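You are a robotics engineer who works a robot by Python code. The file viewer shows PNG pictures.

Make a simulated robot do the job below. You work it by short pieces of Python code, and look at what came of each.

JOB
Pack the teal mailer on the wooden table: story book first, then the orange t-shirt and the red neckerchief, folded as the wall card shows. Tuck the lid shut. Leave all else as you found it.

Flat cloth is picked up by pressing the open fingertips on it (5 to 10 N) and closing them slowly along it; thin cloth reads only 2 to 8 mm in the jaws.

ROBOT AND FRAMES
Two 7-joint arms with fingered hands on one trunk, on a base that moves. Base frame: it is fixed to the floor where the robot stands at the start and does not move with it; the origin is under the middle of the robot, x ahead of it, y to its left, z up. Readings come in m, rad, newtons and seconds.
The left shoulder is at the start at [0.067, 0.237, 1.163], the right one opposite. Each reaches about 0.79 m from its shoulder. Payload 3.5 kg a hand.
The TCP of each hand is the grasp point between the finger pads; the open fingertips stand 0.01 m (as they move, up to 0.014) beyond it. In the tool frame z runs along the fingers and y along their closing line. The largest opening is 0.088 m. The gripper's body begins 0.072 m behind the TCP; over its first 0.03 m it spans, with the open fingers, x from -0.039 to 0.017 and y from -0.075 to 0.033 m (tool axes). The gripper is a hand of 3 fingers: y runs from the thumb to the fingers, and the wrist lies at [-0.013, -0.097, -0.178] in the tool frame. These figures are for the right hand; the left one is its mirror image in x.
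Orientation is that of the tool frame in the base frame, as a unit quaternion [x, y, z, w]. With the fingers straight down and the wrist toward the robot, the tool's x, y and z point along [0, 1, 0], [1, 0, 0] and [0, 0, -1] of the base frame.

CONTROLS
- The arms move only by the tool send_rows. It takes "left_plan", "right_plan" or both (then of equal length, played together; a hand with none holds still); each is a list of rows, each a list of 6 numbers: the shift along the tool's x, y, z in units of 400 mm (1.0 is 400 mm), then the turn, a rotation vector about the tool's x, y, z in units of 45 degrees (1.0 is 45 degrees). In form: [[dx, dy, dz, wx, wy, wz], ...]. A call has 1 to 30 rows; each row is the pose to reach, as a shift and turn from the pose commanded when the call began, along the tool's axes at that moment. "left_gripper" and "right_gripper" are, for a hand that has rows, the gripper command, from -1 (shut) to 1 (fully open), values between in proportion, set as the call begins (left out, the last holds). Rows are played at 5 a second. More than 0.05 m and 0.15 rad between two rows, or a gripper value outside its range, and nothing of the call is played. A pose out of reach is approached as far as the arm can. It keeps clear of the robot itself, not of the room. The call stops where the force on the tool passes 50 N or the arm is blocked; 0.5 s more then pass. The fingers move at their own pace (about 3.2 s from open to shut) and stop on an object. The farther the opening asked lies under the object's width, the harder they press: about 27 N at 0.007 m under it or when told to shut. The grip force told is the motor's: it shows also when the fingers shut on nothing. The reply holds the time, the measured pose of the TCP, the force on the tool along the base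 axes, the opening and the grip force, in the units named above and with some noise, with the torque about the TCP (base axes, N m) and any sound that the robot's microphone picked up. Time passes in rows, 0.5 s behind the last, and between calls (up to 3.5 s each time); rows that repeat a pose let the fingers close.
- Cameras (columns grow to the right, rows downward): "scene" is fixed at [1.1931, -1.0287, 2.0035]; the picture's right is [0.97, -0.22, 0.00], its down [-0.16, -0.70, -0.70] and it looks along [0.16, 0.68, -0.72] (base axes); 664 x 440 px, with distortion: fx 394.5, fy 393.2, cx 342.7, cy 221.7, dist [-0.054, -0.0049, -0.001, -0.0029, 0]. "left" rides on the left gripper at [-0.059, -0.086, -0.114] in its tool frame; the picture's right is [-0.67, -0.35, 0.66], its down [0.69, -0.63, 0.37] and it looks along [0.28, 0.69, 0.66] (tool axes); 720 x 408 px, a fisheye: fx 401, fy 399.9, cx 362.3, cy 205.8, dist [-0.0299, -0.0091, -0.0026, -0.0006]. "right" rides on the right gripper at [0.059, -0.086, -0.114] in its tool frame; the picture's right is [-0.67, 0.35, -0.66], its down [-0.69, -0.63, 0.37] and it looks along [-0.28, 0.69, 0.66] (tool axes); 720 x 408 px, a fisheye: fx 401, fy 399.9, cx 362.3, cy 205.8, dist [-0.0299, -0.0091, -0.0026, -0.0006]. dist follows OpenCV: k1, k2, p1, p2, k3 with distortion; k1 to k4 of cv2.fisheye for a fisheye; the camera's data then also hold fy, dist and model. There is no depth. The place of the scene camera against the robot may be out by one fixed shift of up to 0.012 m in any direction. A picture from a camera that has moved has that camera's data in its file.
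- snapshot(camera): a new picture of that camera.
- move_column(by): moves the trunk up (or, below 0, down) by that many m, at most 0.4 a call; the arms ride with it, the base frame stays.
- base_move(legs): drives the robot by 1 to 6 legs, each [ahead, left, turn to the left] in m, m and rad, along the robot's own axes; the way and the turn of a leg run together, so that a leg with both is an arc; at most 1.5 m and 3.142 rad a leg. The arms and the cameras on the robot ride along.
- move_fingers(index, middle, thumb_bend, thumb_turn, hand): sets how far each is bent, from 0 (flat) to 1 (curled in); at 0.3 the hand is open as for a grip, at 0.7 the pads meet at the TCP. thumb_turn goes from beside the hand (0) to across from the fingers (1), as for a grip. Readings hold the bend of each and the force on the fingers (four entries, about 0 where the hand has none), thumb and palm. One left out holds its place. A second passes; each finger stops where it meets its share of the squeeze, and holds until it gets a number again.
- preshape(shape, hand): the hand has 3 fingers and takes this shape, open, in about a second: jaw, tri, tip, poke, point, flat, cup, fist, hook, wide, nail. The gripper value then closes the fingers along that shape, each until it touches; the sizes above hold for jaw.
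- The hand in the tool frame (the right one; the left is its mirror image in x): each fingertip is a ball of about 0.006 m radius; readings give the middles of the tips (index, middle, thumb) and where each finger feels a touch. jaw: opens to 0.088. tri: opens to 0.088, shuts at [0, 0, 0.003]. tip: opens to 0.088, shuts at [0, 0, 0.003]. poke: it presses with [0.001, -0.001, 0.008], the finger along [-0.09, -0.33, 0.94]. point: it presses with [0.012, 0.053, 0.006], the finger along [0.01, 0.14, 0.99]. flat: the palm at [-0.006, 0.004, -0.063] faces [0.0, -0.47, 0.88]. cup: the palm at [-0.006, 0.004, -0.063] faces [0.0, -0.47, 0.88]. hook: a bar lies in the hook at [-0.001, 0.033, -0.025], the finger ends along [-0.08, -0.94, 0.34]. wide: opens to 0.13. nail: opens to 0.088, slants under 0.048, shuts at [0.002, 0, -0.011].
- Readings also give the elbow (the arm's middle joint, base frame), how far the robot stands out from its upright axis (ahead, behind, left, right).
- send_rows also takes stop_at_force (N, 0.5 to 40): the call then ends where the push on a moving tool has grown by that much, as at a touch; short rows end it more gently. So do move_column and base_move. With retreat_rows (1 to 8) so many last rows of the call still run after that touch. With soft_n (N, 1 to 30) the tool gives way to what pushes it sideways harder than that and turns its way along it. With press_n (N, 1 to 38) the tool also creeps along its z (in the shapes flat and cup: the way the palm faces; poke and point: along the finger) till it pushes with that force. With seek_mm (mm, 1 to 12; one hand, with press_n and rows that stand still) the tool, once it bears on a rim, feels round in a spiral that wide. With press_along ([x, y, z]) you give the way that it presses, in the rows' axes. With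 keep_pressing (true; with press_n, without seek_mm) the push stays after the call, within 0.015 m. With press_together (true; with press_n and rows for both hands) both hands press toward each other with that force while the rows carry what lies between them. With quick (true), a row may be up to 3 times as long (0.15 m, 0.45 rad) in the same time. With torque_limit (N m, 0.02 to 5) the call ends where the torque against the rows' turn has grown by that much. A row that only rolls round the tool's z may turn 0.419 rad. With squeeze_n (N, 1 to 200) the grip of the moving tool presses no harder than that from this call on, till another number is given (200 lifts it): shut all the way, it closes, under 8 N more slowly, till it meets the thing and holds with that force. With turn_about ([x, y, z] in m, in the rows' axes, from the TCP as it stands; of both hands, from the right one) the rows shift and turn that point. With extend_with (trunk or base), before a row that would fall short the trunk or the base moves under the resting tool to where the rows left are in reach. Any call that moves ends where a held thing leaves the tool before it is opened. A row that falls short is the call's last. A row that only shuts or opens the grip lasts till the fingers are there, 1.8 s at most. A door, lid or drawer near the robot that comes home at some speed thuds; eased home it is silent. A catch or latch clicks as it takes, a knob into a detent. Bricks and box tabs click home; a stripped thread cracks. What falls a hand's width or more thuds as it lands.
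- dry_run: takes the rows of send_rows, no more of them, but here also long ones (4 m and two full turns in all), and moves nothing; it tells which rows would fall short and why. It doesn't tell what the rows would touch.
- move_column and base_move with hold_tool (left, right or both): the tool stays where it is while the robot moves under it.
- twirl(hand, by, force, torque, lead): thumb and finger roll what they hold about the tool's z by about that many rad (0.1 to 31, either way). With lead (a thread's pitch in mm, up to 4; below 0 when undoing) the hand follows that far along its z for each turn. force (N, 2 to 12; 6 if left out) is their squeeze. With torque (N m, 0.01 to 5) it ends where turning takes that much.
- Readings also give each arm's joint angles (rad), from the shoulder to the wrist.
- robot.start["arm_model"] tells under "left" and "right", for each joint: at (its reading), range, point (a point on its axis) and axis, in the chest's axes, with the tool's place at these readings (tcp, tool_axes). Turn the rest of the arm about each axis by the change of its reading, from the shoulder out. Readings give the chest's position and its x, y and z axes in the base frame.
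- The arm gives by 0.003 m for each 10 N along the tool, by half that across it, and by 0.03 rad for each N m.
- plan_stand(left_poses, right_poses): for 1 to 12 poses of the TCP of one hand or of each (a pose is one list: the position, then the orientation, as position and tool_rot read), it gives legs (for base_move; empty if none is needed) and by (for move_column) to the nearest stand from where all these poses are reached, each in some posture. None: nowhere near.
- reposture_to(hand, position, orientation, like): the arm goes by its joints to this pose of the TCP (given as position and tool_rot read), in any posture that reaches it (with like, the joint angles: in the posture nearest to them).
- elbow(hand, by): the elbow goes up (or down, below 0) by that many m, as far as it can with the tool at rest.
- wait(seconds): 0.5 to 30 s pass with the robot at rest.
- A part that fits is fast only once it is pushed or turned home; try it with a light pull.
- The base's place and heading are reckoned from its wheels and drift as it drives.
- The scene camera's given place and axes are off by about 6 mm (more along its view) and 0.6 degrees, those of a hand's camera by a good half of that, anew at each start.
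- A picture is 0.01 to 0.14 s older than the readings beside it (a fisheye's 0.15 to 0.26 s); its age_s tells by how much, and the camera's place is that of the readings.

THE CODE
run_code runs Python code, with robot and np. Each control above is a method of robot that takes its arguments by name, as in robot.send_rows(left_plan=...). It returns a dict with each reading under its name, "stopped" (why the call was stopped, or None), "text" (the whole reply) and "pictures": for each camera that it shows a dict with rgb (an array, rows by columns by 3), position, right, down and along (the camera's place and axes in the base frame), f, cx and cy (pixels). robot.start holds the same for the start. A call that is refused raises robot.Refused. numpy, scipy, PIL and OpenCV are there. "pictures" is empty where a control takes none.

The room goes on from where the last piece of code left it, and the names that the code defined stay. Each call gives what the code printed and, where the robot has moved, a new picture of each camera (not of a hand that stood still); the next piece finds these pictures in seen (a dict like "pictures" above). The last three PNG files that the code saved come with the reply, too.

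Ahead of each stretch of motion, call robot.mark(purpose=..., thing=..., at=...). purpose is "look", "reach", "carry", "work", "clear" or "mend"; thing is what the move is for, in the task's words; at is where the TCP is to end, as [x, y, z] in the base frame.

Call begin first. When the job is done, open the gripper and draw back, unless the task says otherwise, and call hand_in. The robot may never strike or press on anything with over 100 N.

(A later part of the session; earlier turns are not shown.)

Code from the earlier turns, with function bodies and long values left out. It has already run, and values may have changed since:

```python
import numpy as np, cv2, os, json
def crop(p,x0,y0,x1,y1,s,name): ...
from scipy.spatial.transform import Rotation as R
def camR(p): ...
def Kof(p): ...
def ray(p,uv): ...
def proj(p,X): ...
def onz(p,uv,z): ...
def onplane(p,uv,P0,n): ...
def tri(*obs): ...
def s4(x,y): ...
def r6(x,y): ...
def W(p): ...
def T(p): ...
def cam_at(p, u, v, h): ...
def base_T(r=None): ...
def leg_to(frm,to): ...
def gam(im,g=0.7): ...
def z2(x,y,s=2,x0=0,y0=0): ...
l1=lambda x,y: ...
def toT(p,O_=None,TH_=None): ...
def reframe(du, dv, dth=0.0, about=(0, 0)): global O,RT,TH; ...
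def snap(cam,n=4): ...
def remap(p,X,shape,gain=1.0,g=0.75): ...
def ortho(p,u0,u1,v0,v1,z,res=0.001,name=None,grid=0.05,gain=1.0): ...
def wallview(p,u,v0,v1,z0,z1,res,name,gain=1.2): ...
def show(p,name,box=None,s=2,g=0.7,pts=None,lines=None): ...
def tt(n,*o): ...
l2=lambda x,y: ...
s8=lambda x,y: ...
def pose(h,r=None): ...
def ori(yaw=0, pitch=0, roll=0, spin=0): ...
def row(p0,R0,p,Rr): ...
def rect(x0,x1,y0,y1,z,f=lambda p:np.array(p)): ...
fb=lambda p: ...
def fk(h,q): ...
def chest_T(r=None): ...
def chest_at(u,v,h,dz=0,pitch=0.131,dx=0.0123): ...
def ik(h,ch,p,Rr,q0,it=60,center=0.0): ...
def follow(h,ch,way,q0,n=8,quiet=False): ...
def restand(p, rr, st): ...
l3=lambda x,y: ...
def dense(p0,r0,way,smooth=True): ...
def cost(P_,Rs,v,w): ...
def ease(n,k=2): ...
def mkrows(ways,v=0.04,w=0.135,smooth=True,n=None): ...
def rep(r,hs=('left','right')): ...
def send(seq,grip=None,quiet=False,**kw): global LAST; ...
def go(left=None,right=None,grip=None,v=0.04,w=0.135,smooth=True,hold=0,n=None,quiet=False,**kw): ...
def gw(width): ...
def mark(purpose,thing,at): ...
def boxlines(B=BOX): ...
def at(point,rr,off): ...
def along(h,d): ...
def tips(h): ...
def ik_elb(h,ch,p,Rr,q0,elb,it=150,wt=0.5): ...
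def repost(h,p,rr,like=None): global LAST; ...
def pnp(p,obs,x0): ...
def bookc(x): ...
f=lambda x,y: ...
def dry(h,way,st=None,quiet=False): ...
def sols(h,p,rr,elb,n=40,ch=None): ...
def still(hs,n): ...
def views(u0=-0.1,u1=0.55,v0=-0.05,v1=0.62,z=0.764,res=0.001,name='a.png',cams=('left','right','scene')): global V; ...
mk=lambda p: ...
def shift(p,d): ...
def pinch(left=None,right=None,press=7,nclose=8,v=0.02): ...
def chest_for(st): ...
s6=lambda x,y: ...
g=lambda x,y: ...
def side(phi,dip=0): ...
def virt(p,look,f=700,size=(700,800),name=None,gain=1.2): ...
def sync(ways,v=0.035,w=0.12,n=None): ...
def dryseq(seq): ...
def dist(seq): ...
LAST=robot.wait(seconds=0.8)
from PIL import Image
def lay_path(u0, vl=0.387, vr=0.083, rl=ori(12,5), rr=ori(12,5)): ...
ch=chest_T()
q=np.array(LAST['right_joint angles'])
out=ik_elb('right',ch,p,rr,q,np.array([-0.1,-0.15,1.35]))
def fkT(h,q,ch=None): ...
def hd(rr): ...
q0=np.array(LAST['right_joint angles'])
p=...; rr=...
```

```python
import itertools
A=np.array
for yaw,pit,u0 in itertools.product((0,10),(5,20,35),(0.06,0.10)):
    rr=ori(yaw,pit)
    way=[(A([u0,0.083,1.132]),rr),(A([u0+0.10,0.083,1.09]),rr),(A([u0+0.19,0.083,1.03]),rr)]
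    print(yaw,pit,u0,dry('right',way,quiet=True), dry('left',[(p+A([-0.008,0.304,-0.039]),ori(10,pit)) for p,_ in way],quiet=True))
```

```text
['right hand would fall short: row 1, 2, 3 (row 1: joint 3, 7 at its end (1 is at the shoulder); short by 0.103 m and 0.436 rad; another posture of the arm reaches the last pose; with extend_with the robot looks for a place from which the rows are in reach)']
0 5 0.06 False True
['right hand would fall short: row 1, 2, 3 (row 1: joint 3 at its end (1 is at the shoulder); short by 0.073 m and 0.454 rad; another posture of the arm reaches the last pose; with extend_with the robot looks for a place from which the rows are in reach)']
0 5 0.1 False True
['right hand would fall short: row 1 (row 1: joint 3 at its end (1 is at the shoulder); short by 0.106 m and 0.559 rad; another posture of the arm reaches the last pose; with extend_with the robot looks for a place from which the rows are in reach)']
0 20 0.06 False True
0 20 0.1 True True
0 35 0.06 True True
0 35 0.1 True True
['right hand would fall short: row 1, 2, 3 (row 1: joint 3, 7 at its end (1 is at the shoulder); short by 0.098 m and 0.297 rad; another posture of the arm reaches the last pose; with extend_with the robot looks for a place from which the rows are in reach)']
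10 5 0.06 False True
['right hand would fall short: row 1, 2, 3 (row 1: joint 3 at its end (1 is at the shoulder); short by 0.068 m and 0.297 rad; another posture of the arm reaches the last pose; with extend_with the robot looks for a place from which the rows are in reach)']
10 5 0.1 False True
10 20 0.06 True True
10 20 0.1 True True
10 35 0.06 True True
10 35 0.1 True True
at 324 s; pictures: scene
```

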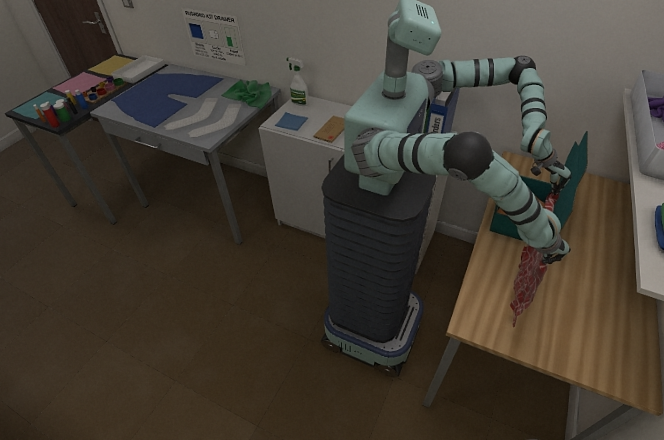

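```python
rl=ori(10,25); rr=ori(10,25)
Rw=[(0.06,1.135),(0.16,1.092),(0.265,1.025),(0.325,0.965)]
WR=[(A([u,0.083,z]),rr) for u,z in Rw]; WL=[(A([u-0.008,0.387,z-0.039]),rl) for u,z in Rw]
for dz in (0,0.07):
    R2=[(0.325,0.90),(0.22,0.885),(0.14,0.84),(0.10,0.778)]
    L2=[(0.317,0.865),(0.24,0.86),(0.175,0.825),(0.135,0.778)]
    print(dz,dry('right',WR+[(A([u,0.083,z+dz]),rr) for u,z in R2]), dry('left',WL+[(A([u,0.387,z+dz]),rl) for u,z in L2]))
```

```text
['right hand would fall short: row 5 (row 5: the arm is stretched; short by 0.028 m and 0.0 rad; another posture of the arm reaches the last pose; with extend_with the robot looks for a place from which the rows are in reach)']
['left hand would fall short: row 4, 5, 6 (row 4: the arm is stretched; short by 0.006 m and 0.0 rad; another posture of the arm reaches the last pose; with extend_with the robot looks for a place from which the rows are in reach)']
0 False False
['every row is in reach']
['left hand would fall short: row 4 (row 4: the arm is stretched; short by 0.006 m and 0.0 rad; another posture of the arm reaches the last pose; with extend_with the robot looks for a place from which the rows are in reach)']
0.07 True False
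at 324 s; pictures: scene
```

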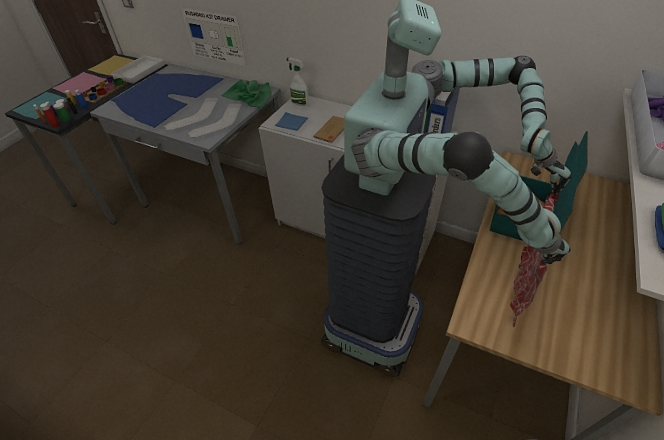

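```python
Rw=[(0.105,1.158),(0.06,1.137),(0.075,1.125),(0.16,1.09),(0.26,1.028),(0.313,0.975)]
dl=[0.02,0.039,0.039,0.039,0.039,0.039]
r_l=[ori(12,16)]+[rl]*5; r_r=[ori(16,17)]+[rr]*5
WR=[(A([u,0.083,z]),o) for (u,z),o in zip(Rw,r_r)]; WL=[(A([u-0.008,0.387,z-d]),o) for (u,z),d,o in zip(Rw,dl,r_l)]
seq=sync({'left':WL,'right':WR},v=0.024,w=0.08)
print(len(seq['left']), np.round(dist(seq),3))
ok=dryseq(seq)
print(ok)
if ok is True:
    mark('carry','red neckerchief',WR[-1][0])
    r=send(seq)
    views(-0.05,0.45,0.0,0.5)
```

```text
23 [0.301 0.302 0.303 0.304 0.304 0.305 0.305 0.306 0.307 0.307 0.307 0.307 0.307 0.307 0.307 0.307 0.307 0.307 0.307 0.307 0.307 0.307 0.307]
['every row is in reach']
True
left p [0.3039 0.385  0.9354] z [ 0.41  0.07 -0.91] F [-1.1  0.4  1.9] w 0.0 g 27.1 ff [0.0, 0.1, 0.0, 0.0, 0.1, 0.0] elb [-0.06  0.49  1.23] q [ 1.14  0.17 -1.82  0.59  0.41 -0.83  2.24]
right p [0.3139 0.083  0.9754] z [ 0.42  0.08 -0.9 ] F [-0.5  0.2  0.5] w 0.0 g 26.7 ff [0.0, 0.0, 0.0, 0.1, 0.0, 0.0] elb [-0.05 -0.04  1.29] q [ 1.23  0.57 -1.96  0.92 -0.23 -0.45  2.55]
at 329 s; pictures: scene, right, left, a.png
```

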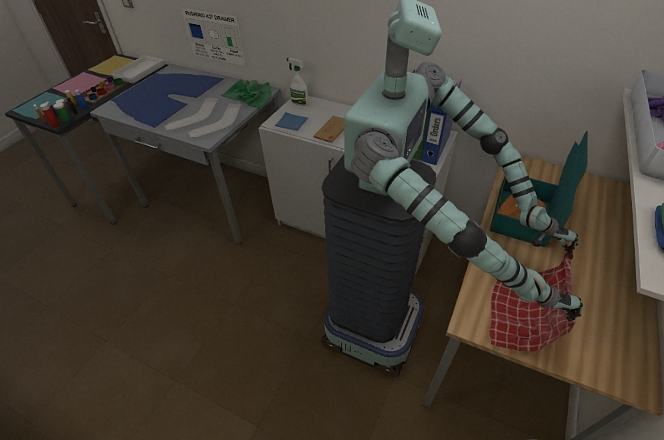

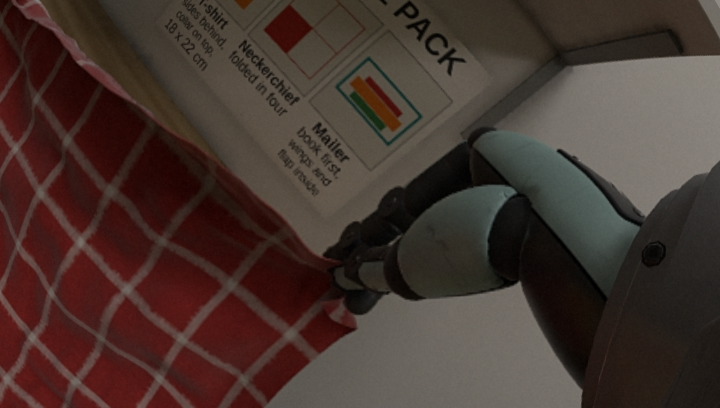

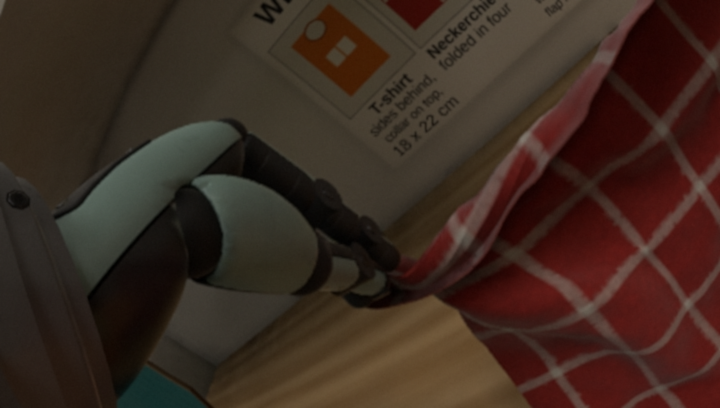

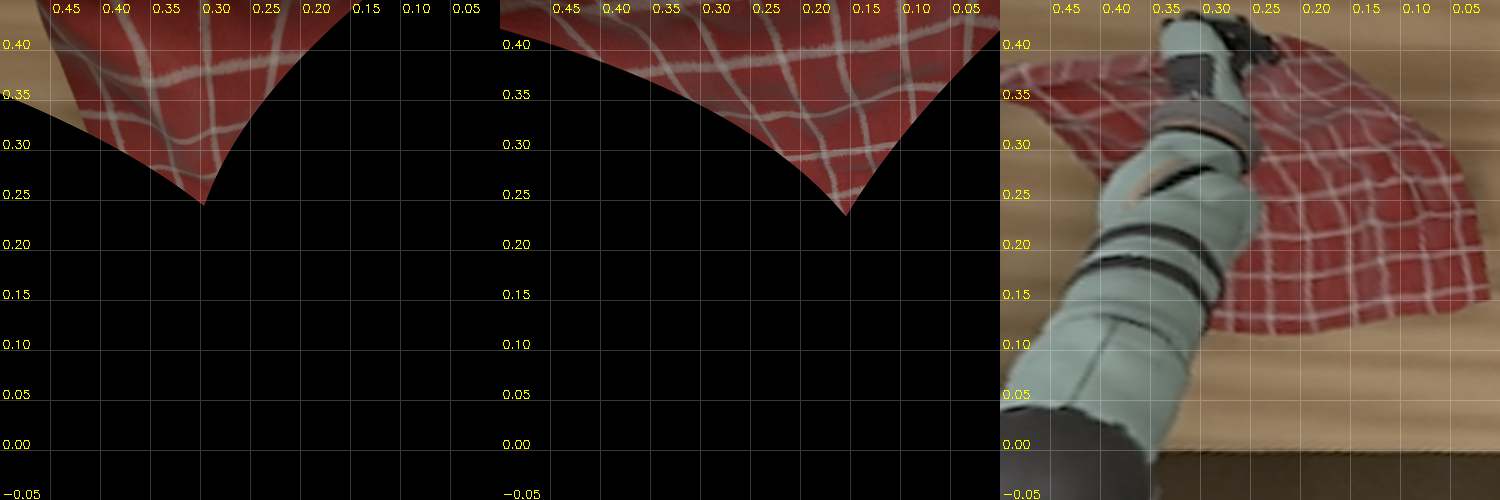

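```python
S1=snap('scene',n=8)
ortho(S1,-0.02,0.48,-0.08,0.56,0.762,res=0.0005,name='a.png',gain=1.4)
show(S1,'s.png',box=(450,220,620,380),s=7)
```

```text
at 329 s; pictures: a.png, s.png
```

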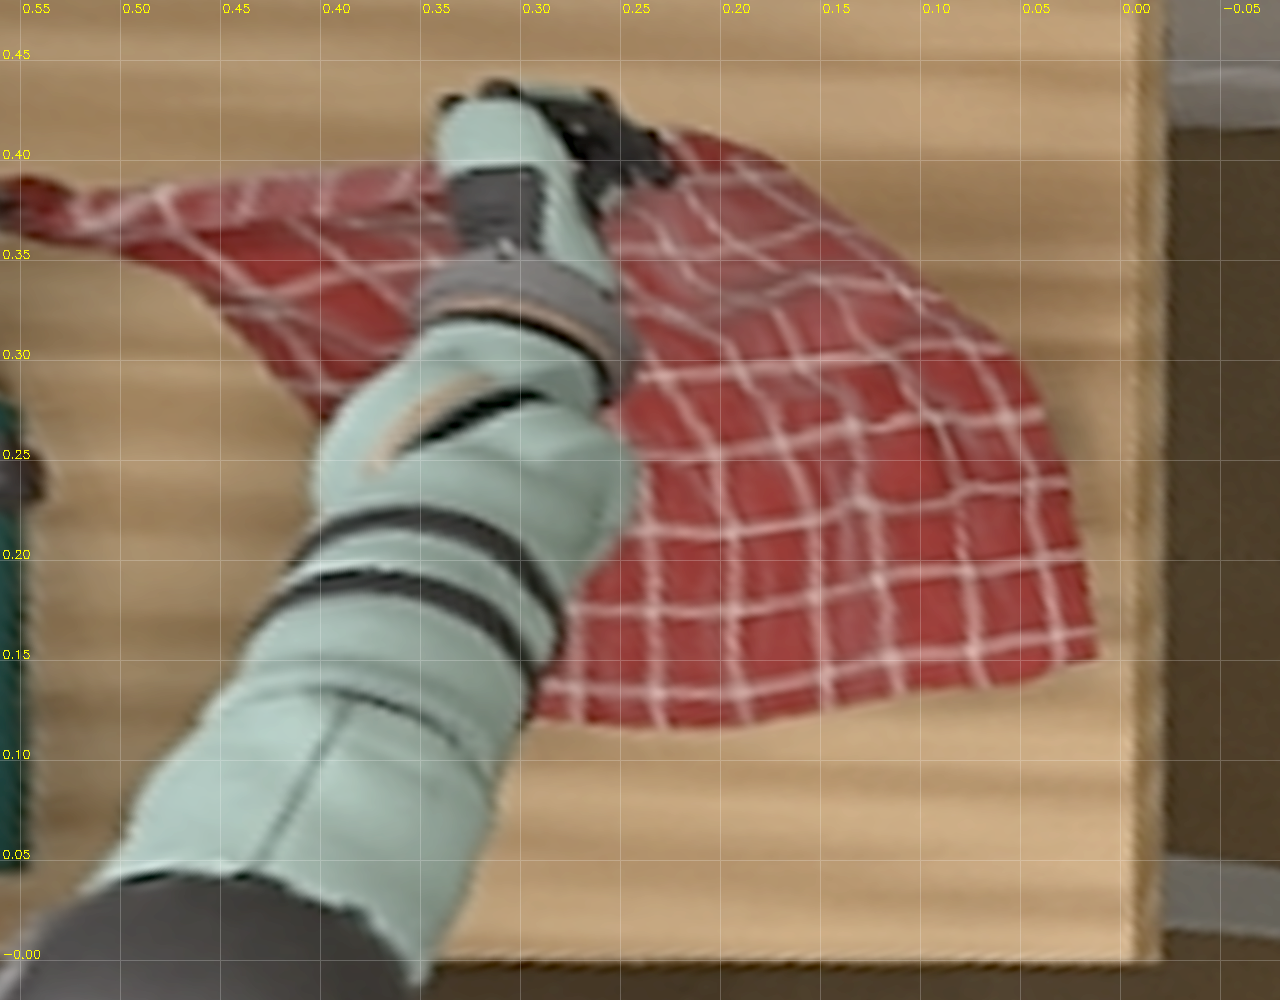

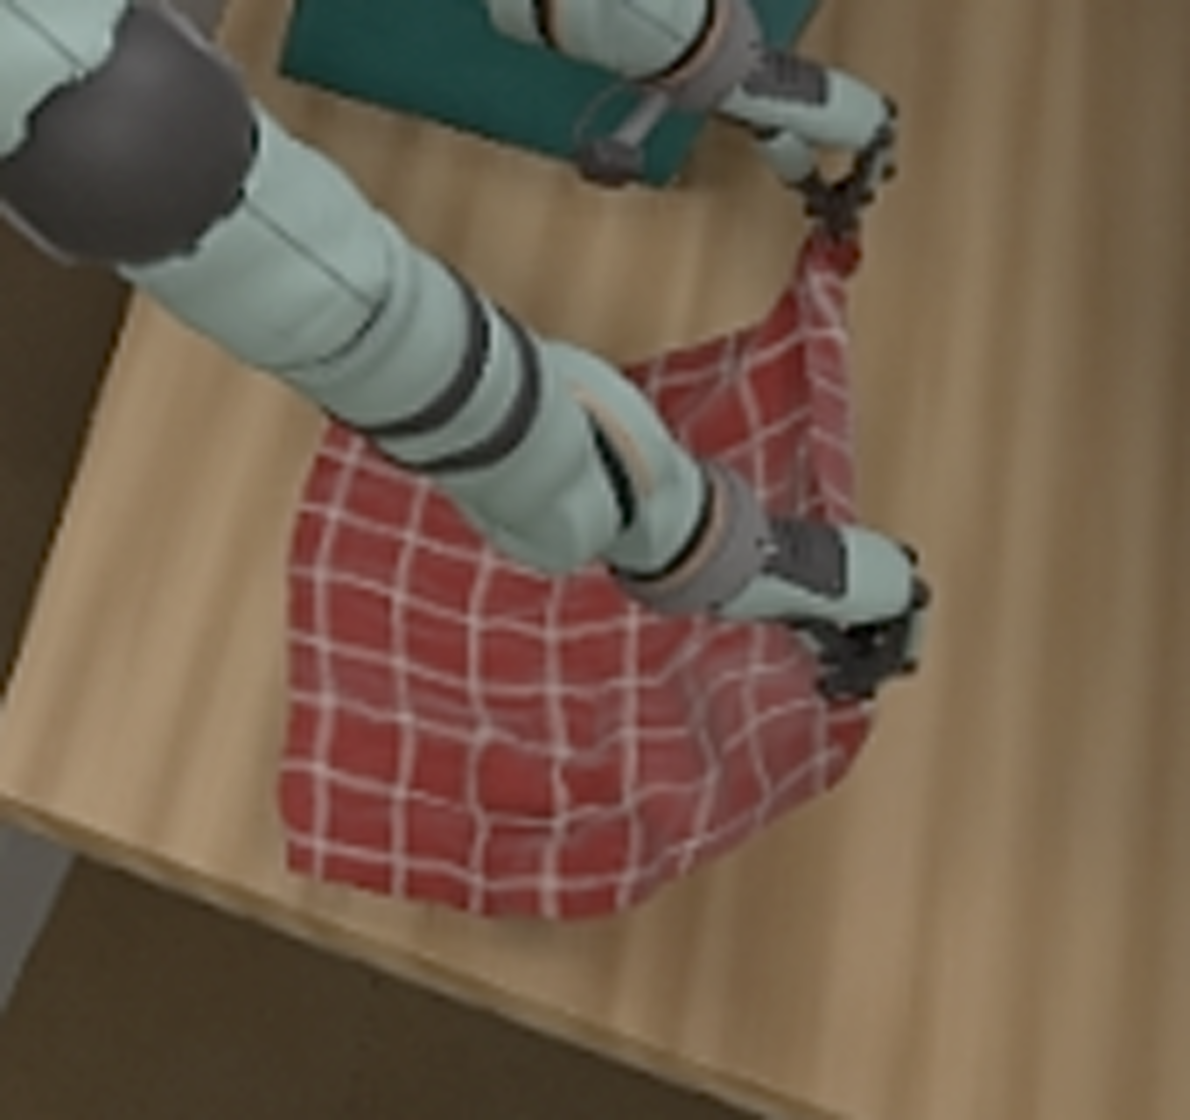

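```python
mark('work','red neckerchief',A([0.165,0.052,0.80]))
LAST=robot.move_column(by=-0.065); rep(LAST)
rr2=ori(7,15); rl2=ori(8,12)
WR=[(A([0.27,0.073,0.89]),ori(9,22)),(A([0.22,0.063,0.856]),ori(8,18)),(A([0.172,0.054,0.812]),rr2)]
WL=[(A([0.265,0.378,0.858]),ori(9,21)),(A([0.22,0.369,0.835]),ori(8,16)),(A([0.177,0.360,0.804]),rl2)]
seq=sync({'left':WL,'right':WR},v=0.02,w=0.08)
print(len(seq['left']), np.round(dist(seq),3))
ok=dryseq(seq)
if ok is True:
    r=send(seq)
    views(0.0,0.45,-0.05,0.47)
```

```text
left p [0.3038 0.3853 0.8713] z [ 0.41  0.08 -0.91] F [-3.5  2.   2.3] w 0.0 g 27.1 ff [0.1, 0.1, 0.0, 0.0, 0.0, 0.0] elb [-0.1  0.5  1.1] q [ 0.84  0.11 -0.76  0.68 -0.28 -0.82  1.68]
right p [0.3134 0.083  0.9115] z [ 0.42  0.08 -0.9 ] F [ 0.2 -1.2  0.2] w 0.0 g 26.9 ff [0.1, 0.0, 0.0, 0.1, 0.0, 0.0] elb [-0.1  -0.07  1.13] q [ 0.84  0.56 -0.98  0.98  0.18 -0.4   1.2 ]
11 [0.305 0.306 0.307 0.307 0.307 0.307 0.307 0.307 0.306 0.306 0.306]
['every row is in reach']
left p [0.1785 0.3599 0.8035] z [ 0.21  0.02 -0.98] F [-1.1  0.1  1.8] w 0.0 g 26.6 ff [0.0, 0.0, 0.1, 0.0, 0.1, 0.1] elb [-0.17  0.53  1.04] q [ 0.5   0.14 -0.73  1.12 -0.09 -1.06  1.49]
right p [0.1723 0.0541 0.8112] z [ 0.26  0.03 -0.97] F [0.1 0.4 1.1] w 0.0 g 26.3 ff [0.0, 0.0, 0.1, 0.1, 0.0, 0.1] elb [-0.19 -0.11  1.08] q [ 0.46  0.65 -0.89  1.35  0.1  -0.64  1.28]
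at 341 s; pictures: scene, right, left, a.png
```

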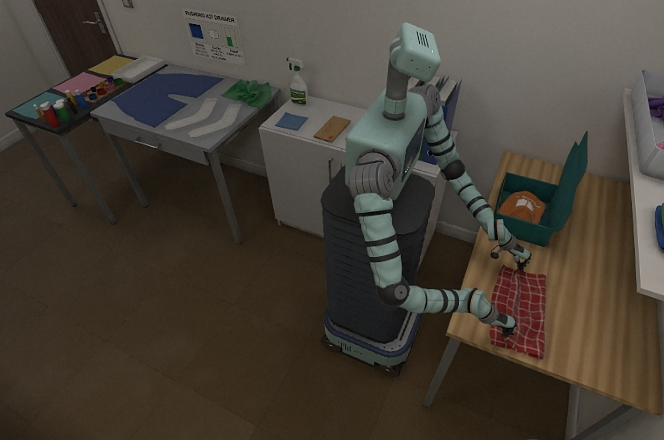

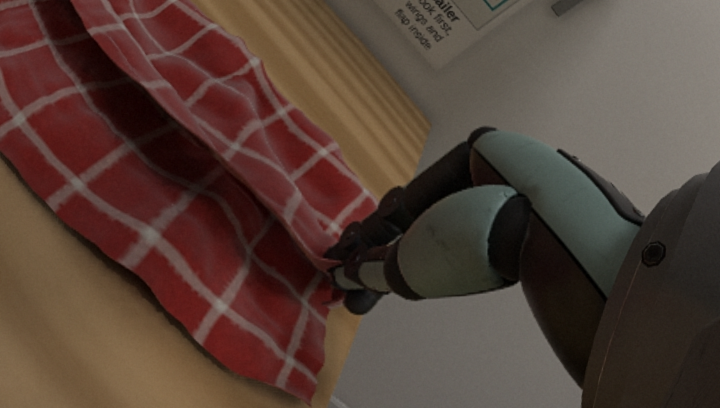

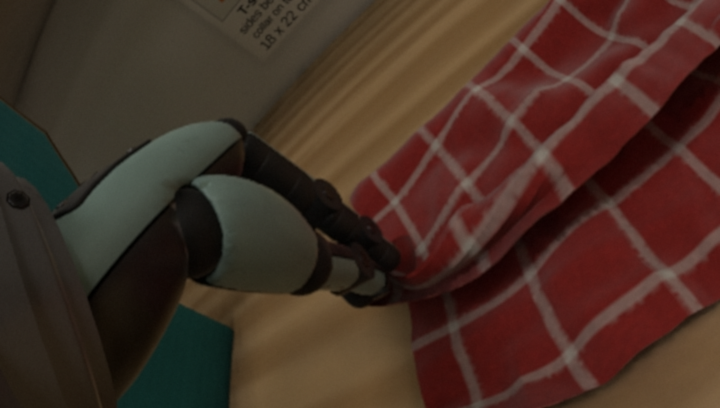

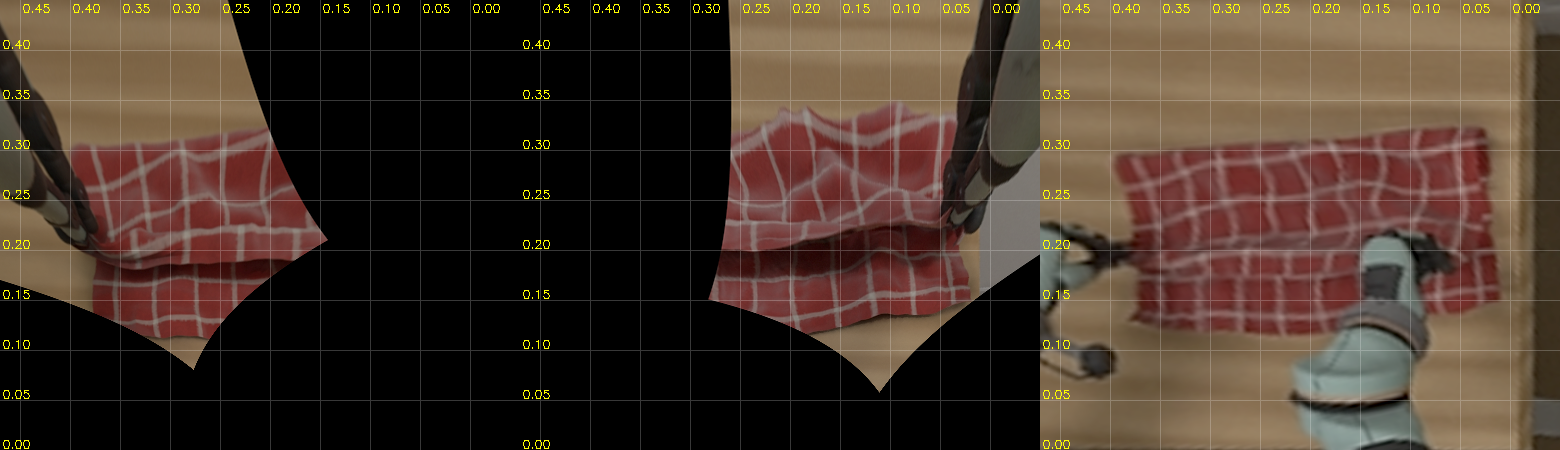

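```python
mark('work','red neckerchief',A([0.134,0.052,0.779]))
WR=[(A([0.150,0.052,0.795]),ori(6,13)),(A([0.134,0.051,0.779]),ori(6,12))]
WL=[(A([0.155,0.359,0.792]),ori(7,10)),(A([0.139,0.359,0.779]),ori(6,10))]
seq=sync({'left':WL,'right':WR},v=0.014,w=0.08)
ok=dryseq(seq)
if ok is True:
    r=send(seq)
    views(0.0,0.45,-0.05,0.47)
```

```text
['every row is in reach']
left p [0.138  0.3594 0.779 ] z [ 0.17  0.02 -0.98] F [ 0.3 -0.7  2.5] w 0.0 g 27.6 ff [0.1, 0.0, 0.0, 0.1, 0.1, 0.0] elb [-0.2   0.54  1.02] q [ 0.41  0.17 -0.78  1.2  -0.09 -1.08  1.51]
right p [0.1342 0.0515 0.7788] z [ 0.21  0.02 -0.98] F [ 1.  -0.3  0.1] w 0.0 g 26.9 ff [0.0, 0.1, 0.0, 0.0, 0.0, 0.0] elb [-0.21 -0.12  1.07] q [ 0.38  0.64 -0.91  1.36  0.06 -0.65  1.33]
at 344 s; pictures: scene, right, left, a.png
```

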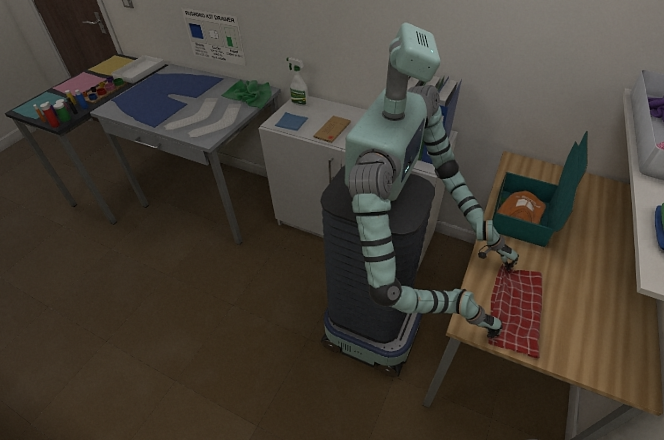

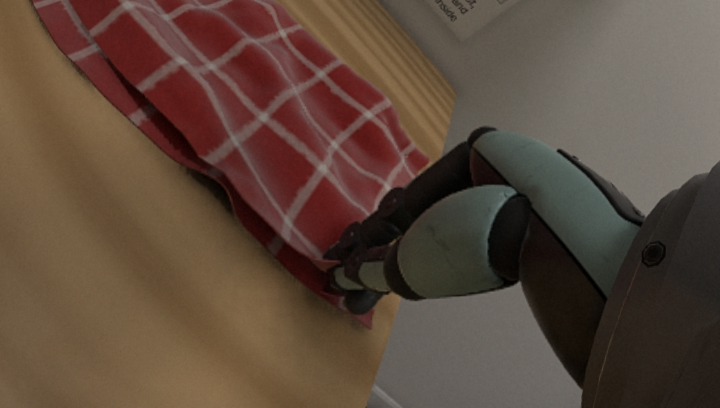

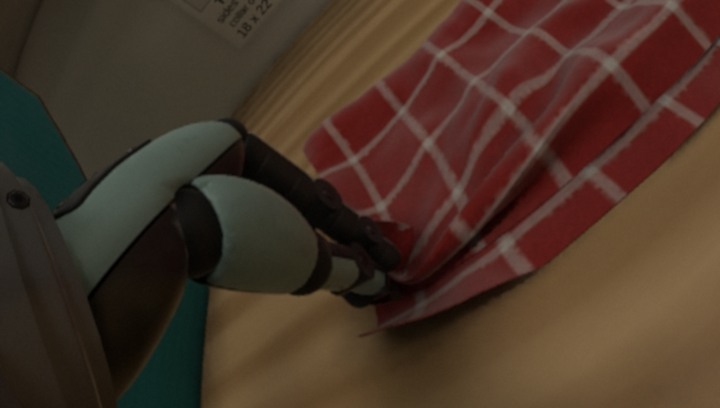

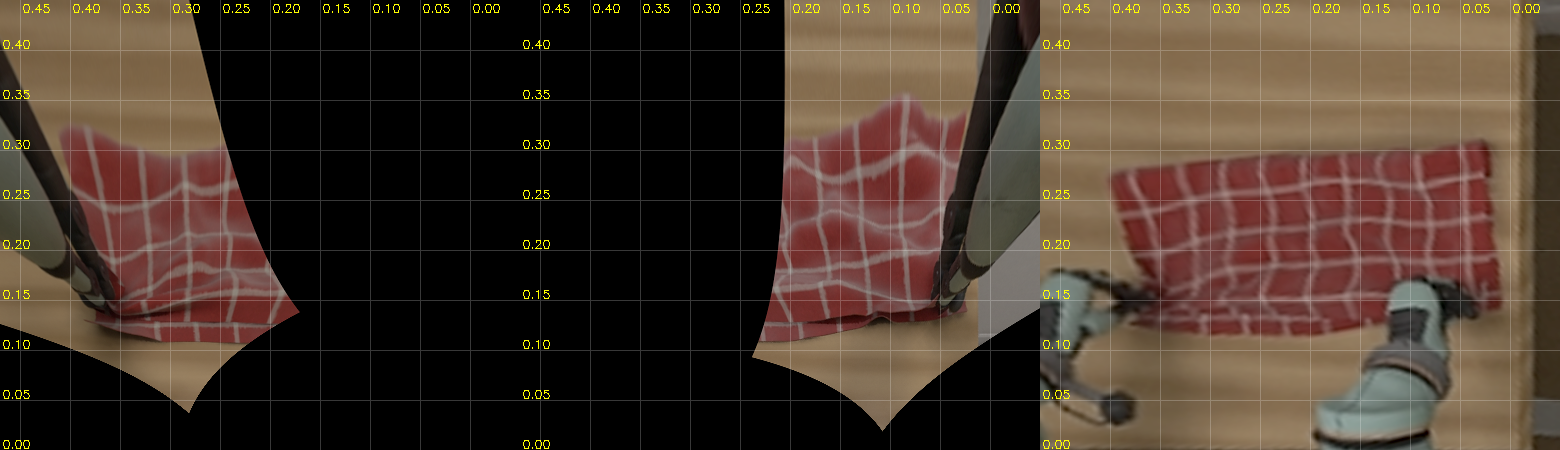

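```python
a=virt(V['left'],(0.14,0.29,0.77),f=800,size=(1000,700),gain=1.8)
b=virt(V['right'],(0.14,0.13,0.77),f=800,size=(1000,700),gain=1.8)
Image.fromarray(np.vstack([a['rgb'],b['rgb']]).astype(np.uint8)).save('a.png')
```

```text
at 344 s; pictures: a.png
```

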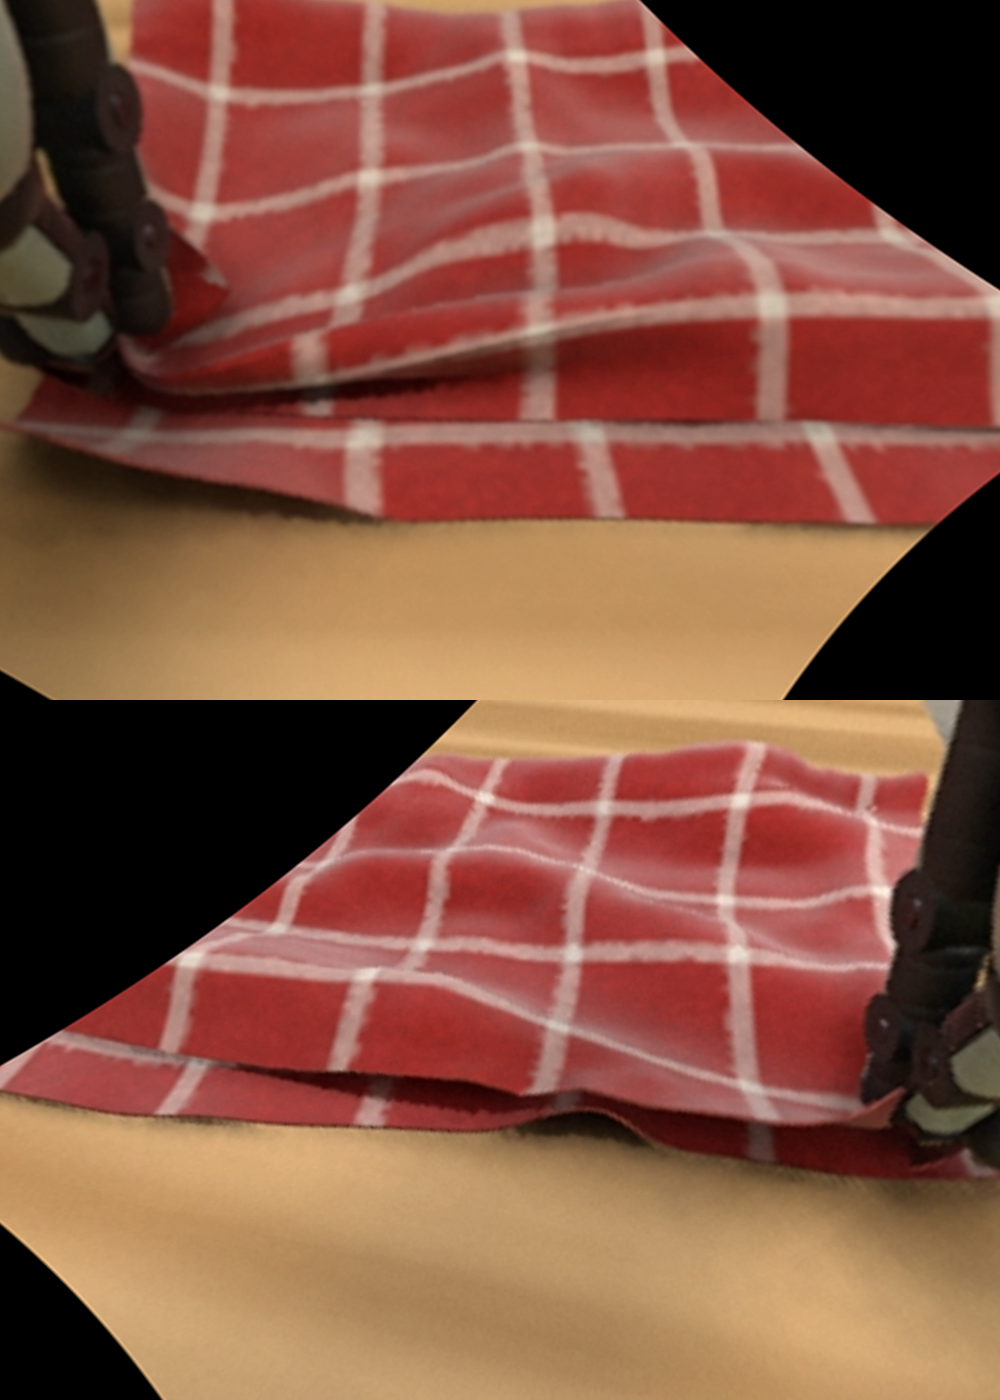

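```python
mark('clear','red neckerchief',A([0.11,0.06,0.86]))
pl,ol=pose('left'); pr,orr=pose('right')
s1=sync({'left':[(pl+A([-0.006,0.002,0.002]),ol)],'right':[(pr+A([-0.001,0,0.003]),orr)]},n=5)
WL=[(A([0.112,0.372,0.782]),ol),(A([0.09,0.386,0.786]),ol),(A([0.08,0.39,0.83]),ori(-5,8)),(A([0.09,0.385,0.89]),ori(-15,3))]
WR=[(A([0.122,0.049,0.785]),orr),(A([0.108,0.047,0.792]),orr),(A([0.098,0.05,0.83]),ori(12,8)),(A([0.10,0.055,0.89]),ori(22,3))]
if dry('left',WL) and dry('right',WR):
    send(s1,grip={'left':gw(0.034),'right':gw(0.03)},quiet=True)
    seq=sync({'left':WL,'right':WR},v=0.016,w=0.08)
    r=send(seq)
    views(0.0,0.45,-0.05,0.47)
```

```text
['every row is in reach']
['every row is in reach']
left p [0.0896 0.385  0.89  ] z [ 0.06 -0.01 -1.  ] F [0.  0.8 0.1] w 0.0342 g 0.1 ff [0.1, 0.1, 0.1, 0.0, 0.0, 0.0] elb [-0.2   0.64  1.05] q [ 0.39  0.52 -0.76  1.83  0.56 -1.34  1.09]
right p [0.1005 0.0549 0.8907] z [ 0.05  0.02 -1.  ] F [ 0.7  0.6 -1.7] w 0.0309 g 0.0 ff [0.1, 0.0, 0.0, 0.1, 0.0, 0.1] elb [-0.18 -0.19  1.17] q [ 0.62  1.03 -1.1   1.81  0.72 -0.8   1.05]
at 349 s; pictures: scene, right, left, a.png
```

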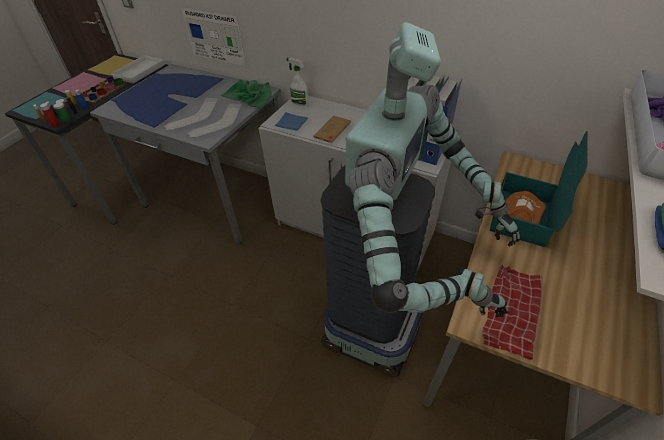

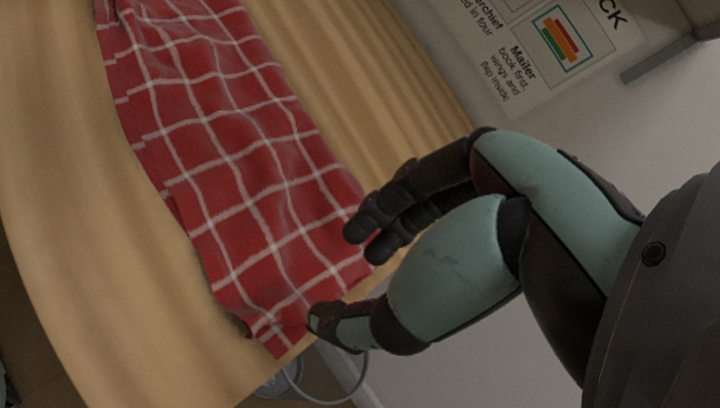

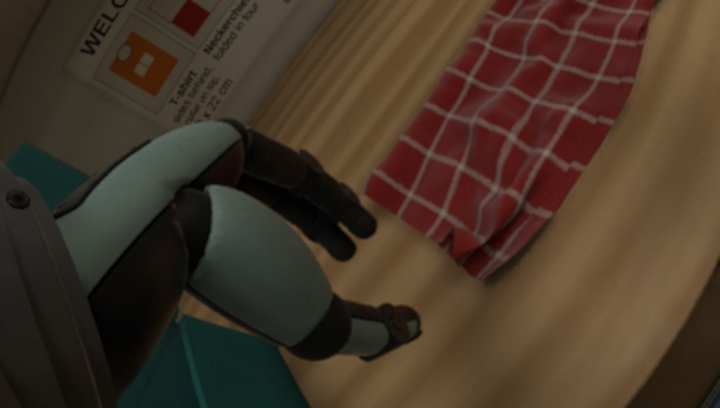

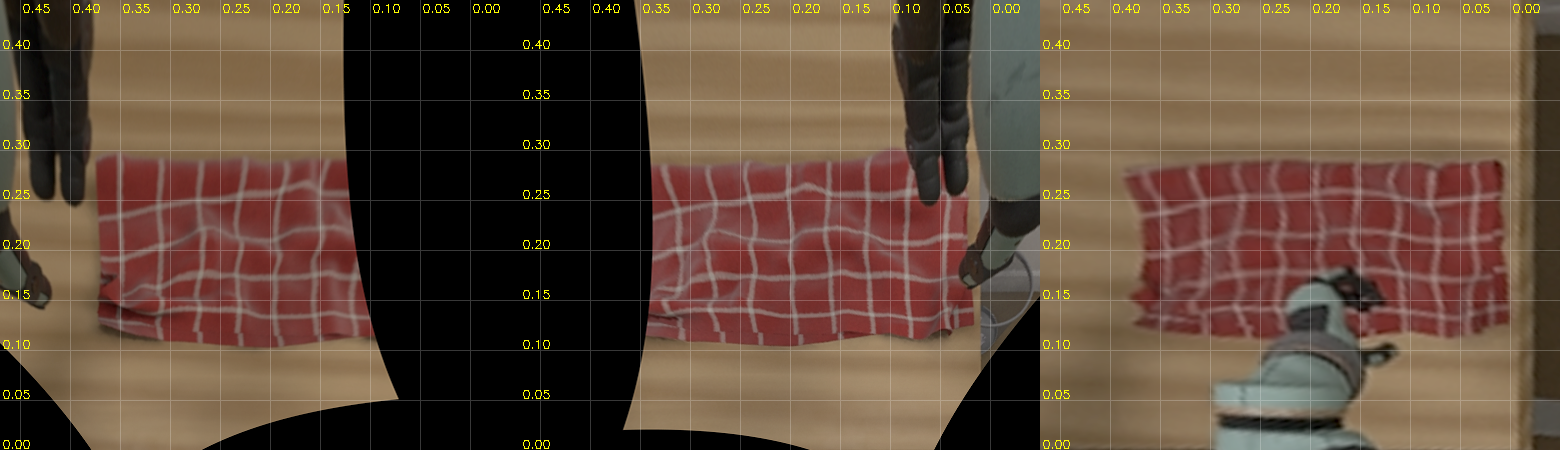

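```python
a=virt(V['left'],(0.17,0.33,0.77),f=1500,size=(1000,700),gain=1.8)
b=virt(V['right'],(0.16,0.12,0.77),f=900,size=(1000,700),gain=1.8)
Image.fromarray(np.vstack([a['rgb'],b['rgb']]).astype(np.uint8)).save('a.png')
ortho(V['right'],0.07,0.33,-0.02,0.42,0.768,res=0.0004,name='b.png',gain=1.6)
ortho(V['left'],0.07,0.33,-0.02,0.42,0.768,res=0.0004,name='c.png',gain=1.6)
```

```text
at 349 s; pictures: a.png, b.png, c.png
```

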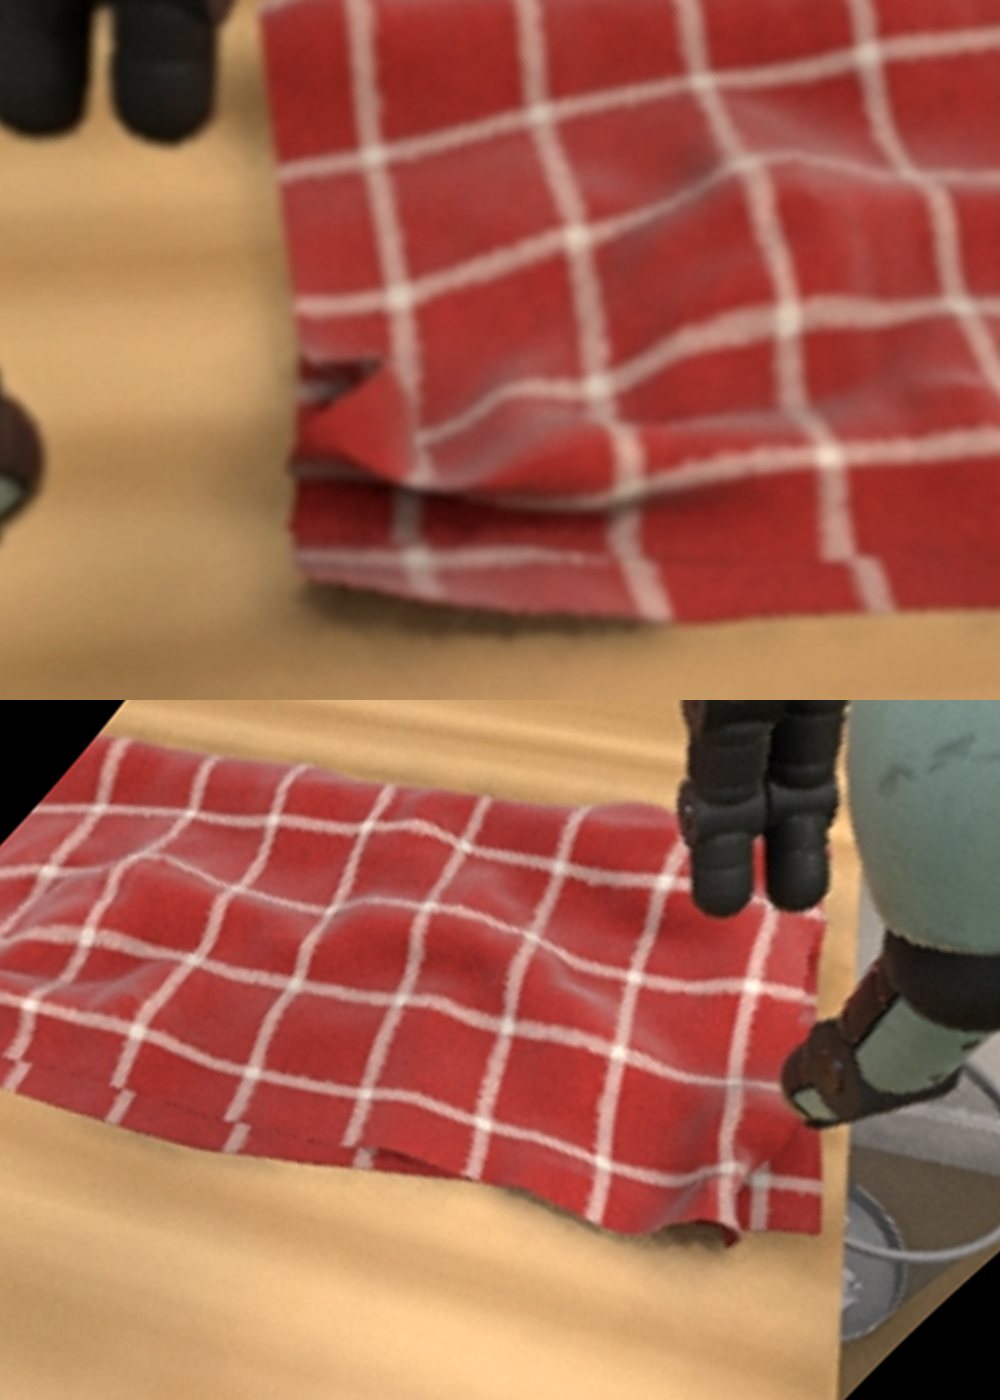

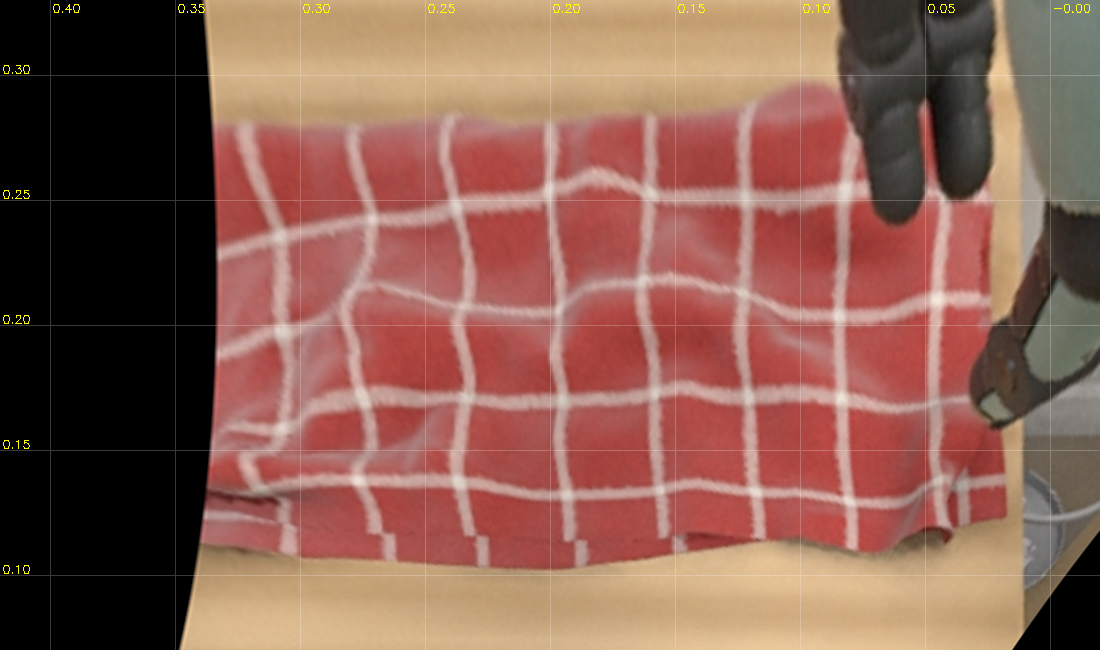

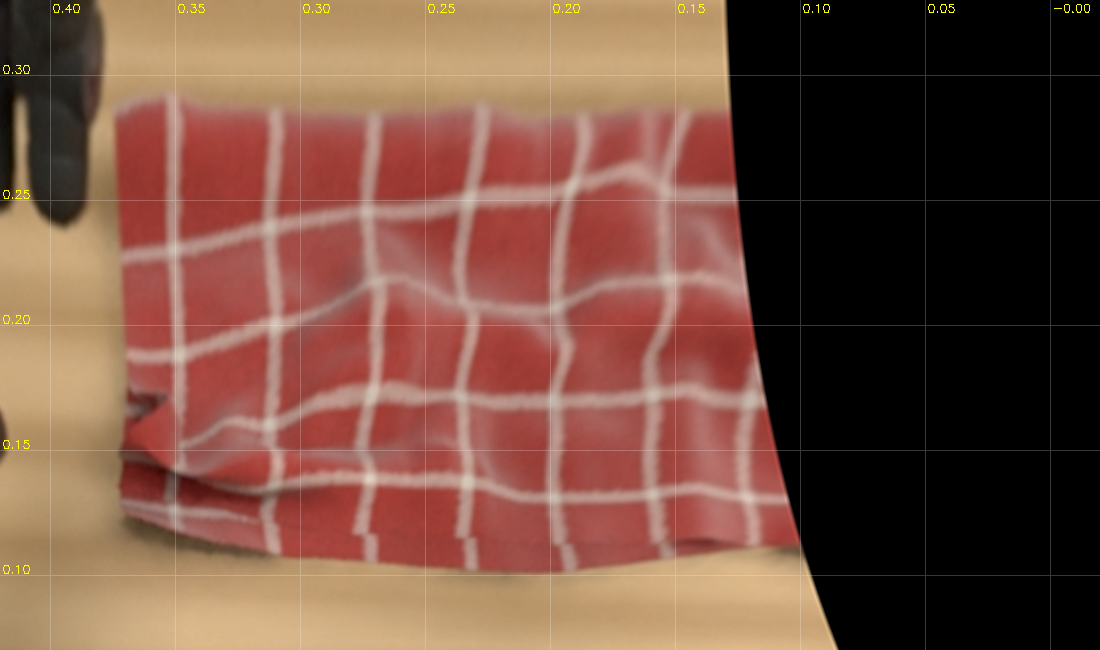

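```python
print(chest_T(), base_T())
OL=ori(-75,0); OR=ori(80,0)
for st in [(-0.255,0.25,0.0),(-0.255,0.20,0.0)]:
  for dz in (0,0.05):
    Z=A([0,0,dz])
    wl=[(A([0.255,0.22,0.86])+Z,OL),(A([0.26,0.197,0.765])+Z,OL),(A([0.24,0.197,1.08])+Z,OL)]
    wr=[(A([0.135,0.18,0.86])+Z,OR),(A([0.132,0.197,0.765])+Z,OR),(A([0.112,0.197,1.08])+Z,OR)]
    print(st,dz,dry('left',wl,st=st,quiet=True),dry('right',wr,st=st,quiet=True))
```

```text
(array([-0.375 ,  0.2785,  1.2957]), array([[ 0.9998,  0.0025,  0.0224],
       [-0.0025,  1.    , -0.0005],
       [-0.0223,  0.0005,  0.9998]])) [-0.3533  0.2786 -0.0038]
['left hand would fall short: row 2, 3 (row 2: the arm is stretched; short by 0.049 m and 0.0 rad; another posture of the arm reaches the last pose; with extend_with the robot looks for a place from which the rows are in reach)']
(-0.255, 0.25, 0.0) 0 False True
['left hand would fall short: row 2 (row 2: the arm is stretched; short by 0.008 m and 0.0 rad; another posture of the arm reaches the last pose; with extend_with the robot looks for a place from which the rows are in reach)']
(-0.255, 0.25, 0.0) 0.05 False True
['left hand would fall short: row 2 (row 2: the arm is stretched; short by 0.029 m and 0.0 rad; another posture of the arm reaches the last pose; with extend_with the robot looks for a place from which the rows are in reach)']
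(-0.255, 0.2, 0.0) 0 False True
(-0.255, 0.2, 0.0) 0.05 True True
at 349 s; pictures: scene
```

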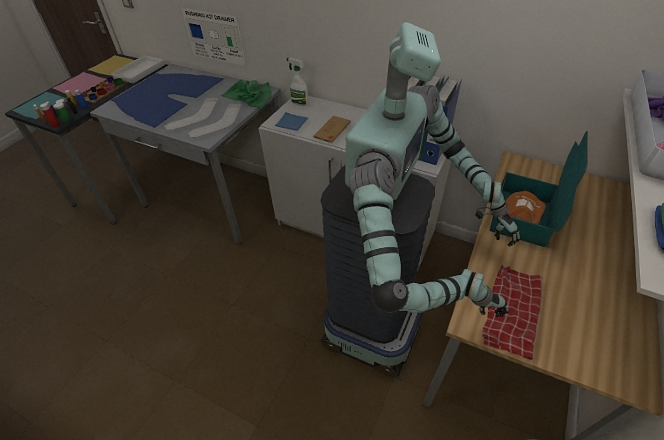

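```python
def lean(a,rr): return R.from_euler('y',-a,degrees=True)*rr
OL=lean(12,ori(-78,0)); OR=lean(10,ori(80,0))
print(OL.as_matrix().round(2))
for st in [(-0.255,0.279,0.0),(-0.255,0.25,0.0)]:
  for dz in (0.05,0.08):
    Z=A([0,0,dz])
    wl=[(A([0.255,0.22,0.86])+Z,OL),(A([0.26,0.197,0.765])+Z,OL),(A([0.24,0.197,1.08])+Z,OL)]
    wr=[(A([0.135,0.18,0.86])+Z,OR),(A([0.132,0.197,0.765])+Z,OR),(A([0.112,0.197,1.08])+Z,OR)]
    print(st,dz,dry('left',wl,st=st,quiet=True),dry('right',wr,st=st,quiet=True))
st=(-0.255,0.49,0.0)
for dz in (0,0.07):
    Z=A([0,0,dz])
    wl=[(A([0.215,0.45,1.08])+Z,OL),(A([0.215,0.70,1.08])+Z,OL),(A([0.215,0.79,1.0])+Z,OL),(A([0.215,0.62,0.83])+Z,OL)]
    wr=[(p-A([0.128,0,0]),OR) for p,_ in wl]
    print(dz,dry('left',wl,st=st,quiet=True),dry('right',wr,st=st,quiet=True))
```

```text
[[ 0.96  0.2   0.21]
 [ 0.21 -0.98  0.  ]
 [ 0.2   0.04 -0.98]]
(-0.255, 0.279, 0.0) 0.05 True True
(-0.255, 0.279, 0.0) 0.08 True True
(-0.255, 0.25, 0.0) 0.05 True True
(-0.255, 0.25, 0.0) 0.08 True True
['right hand would fall short: row 2, 3, 4 (row 2: the arm would meet the other arm; short by 0.134 m and 0.0 rad; the last pose is in reach with the trunk moved by 0.05 m; with extend_with the robot looks for a place from which the rows are in reach)']
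0 True False
['right hand would fall short: row 4 (row 4: the arm would meet the other arm; short by 0.195 m and 0.0 rad; the last pose is in reach with the trunk moved by -0.2 m; with extend_with the robot looks for a place from which the rows are in reach)']
0.07 True False
at 349 s; pictures: scene
```

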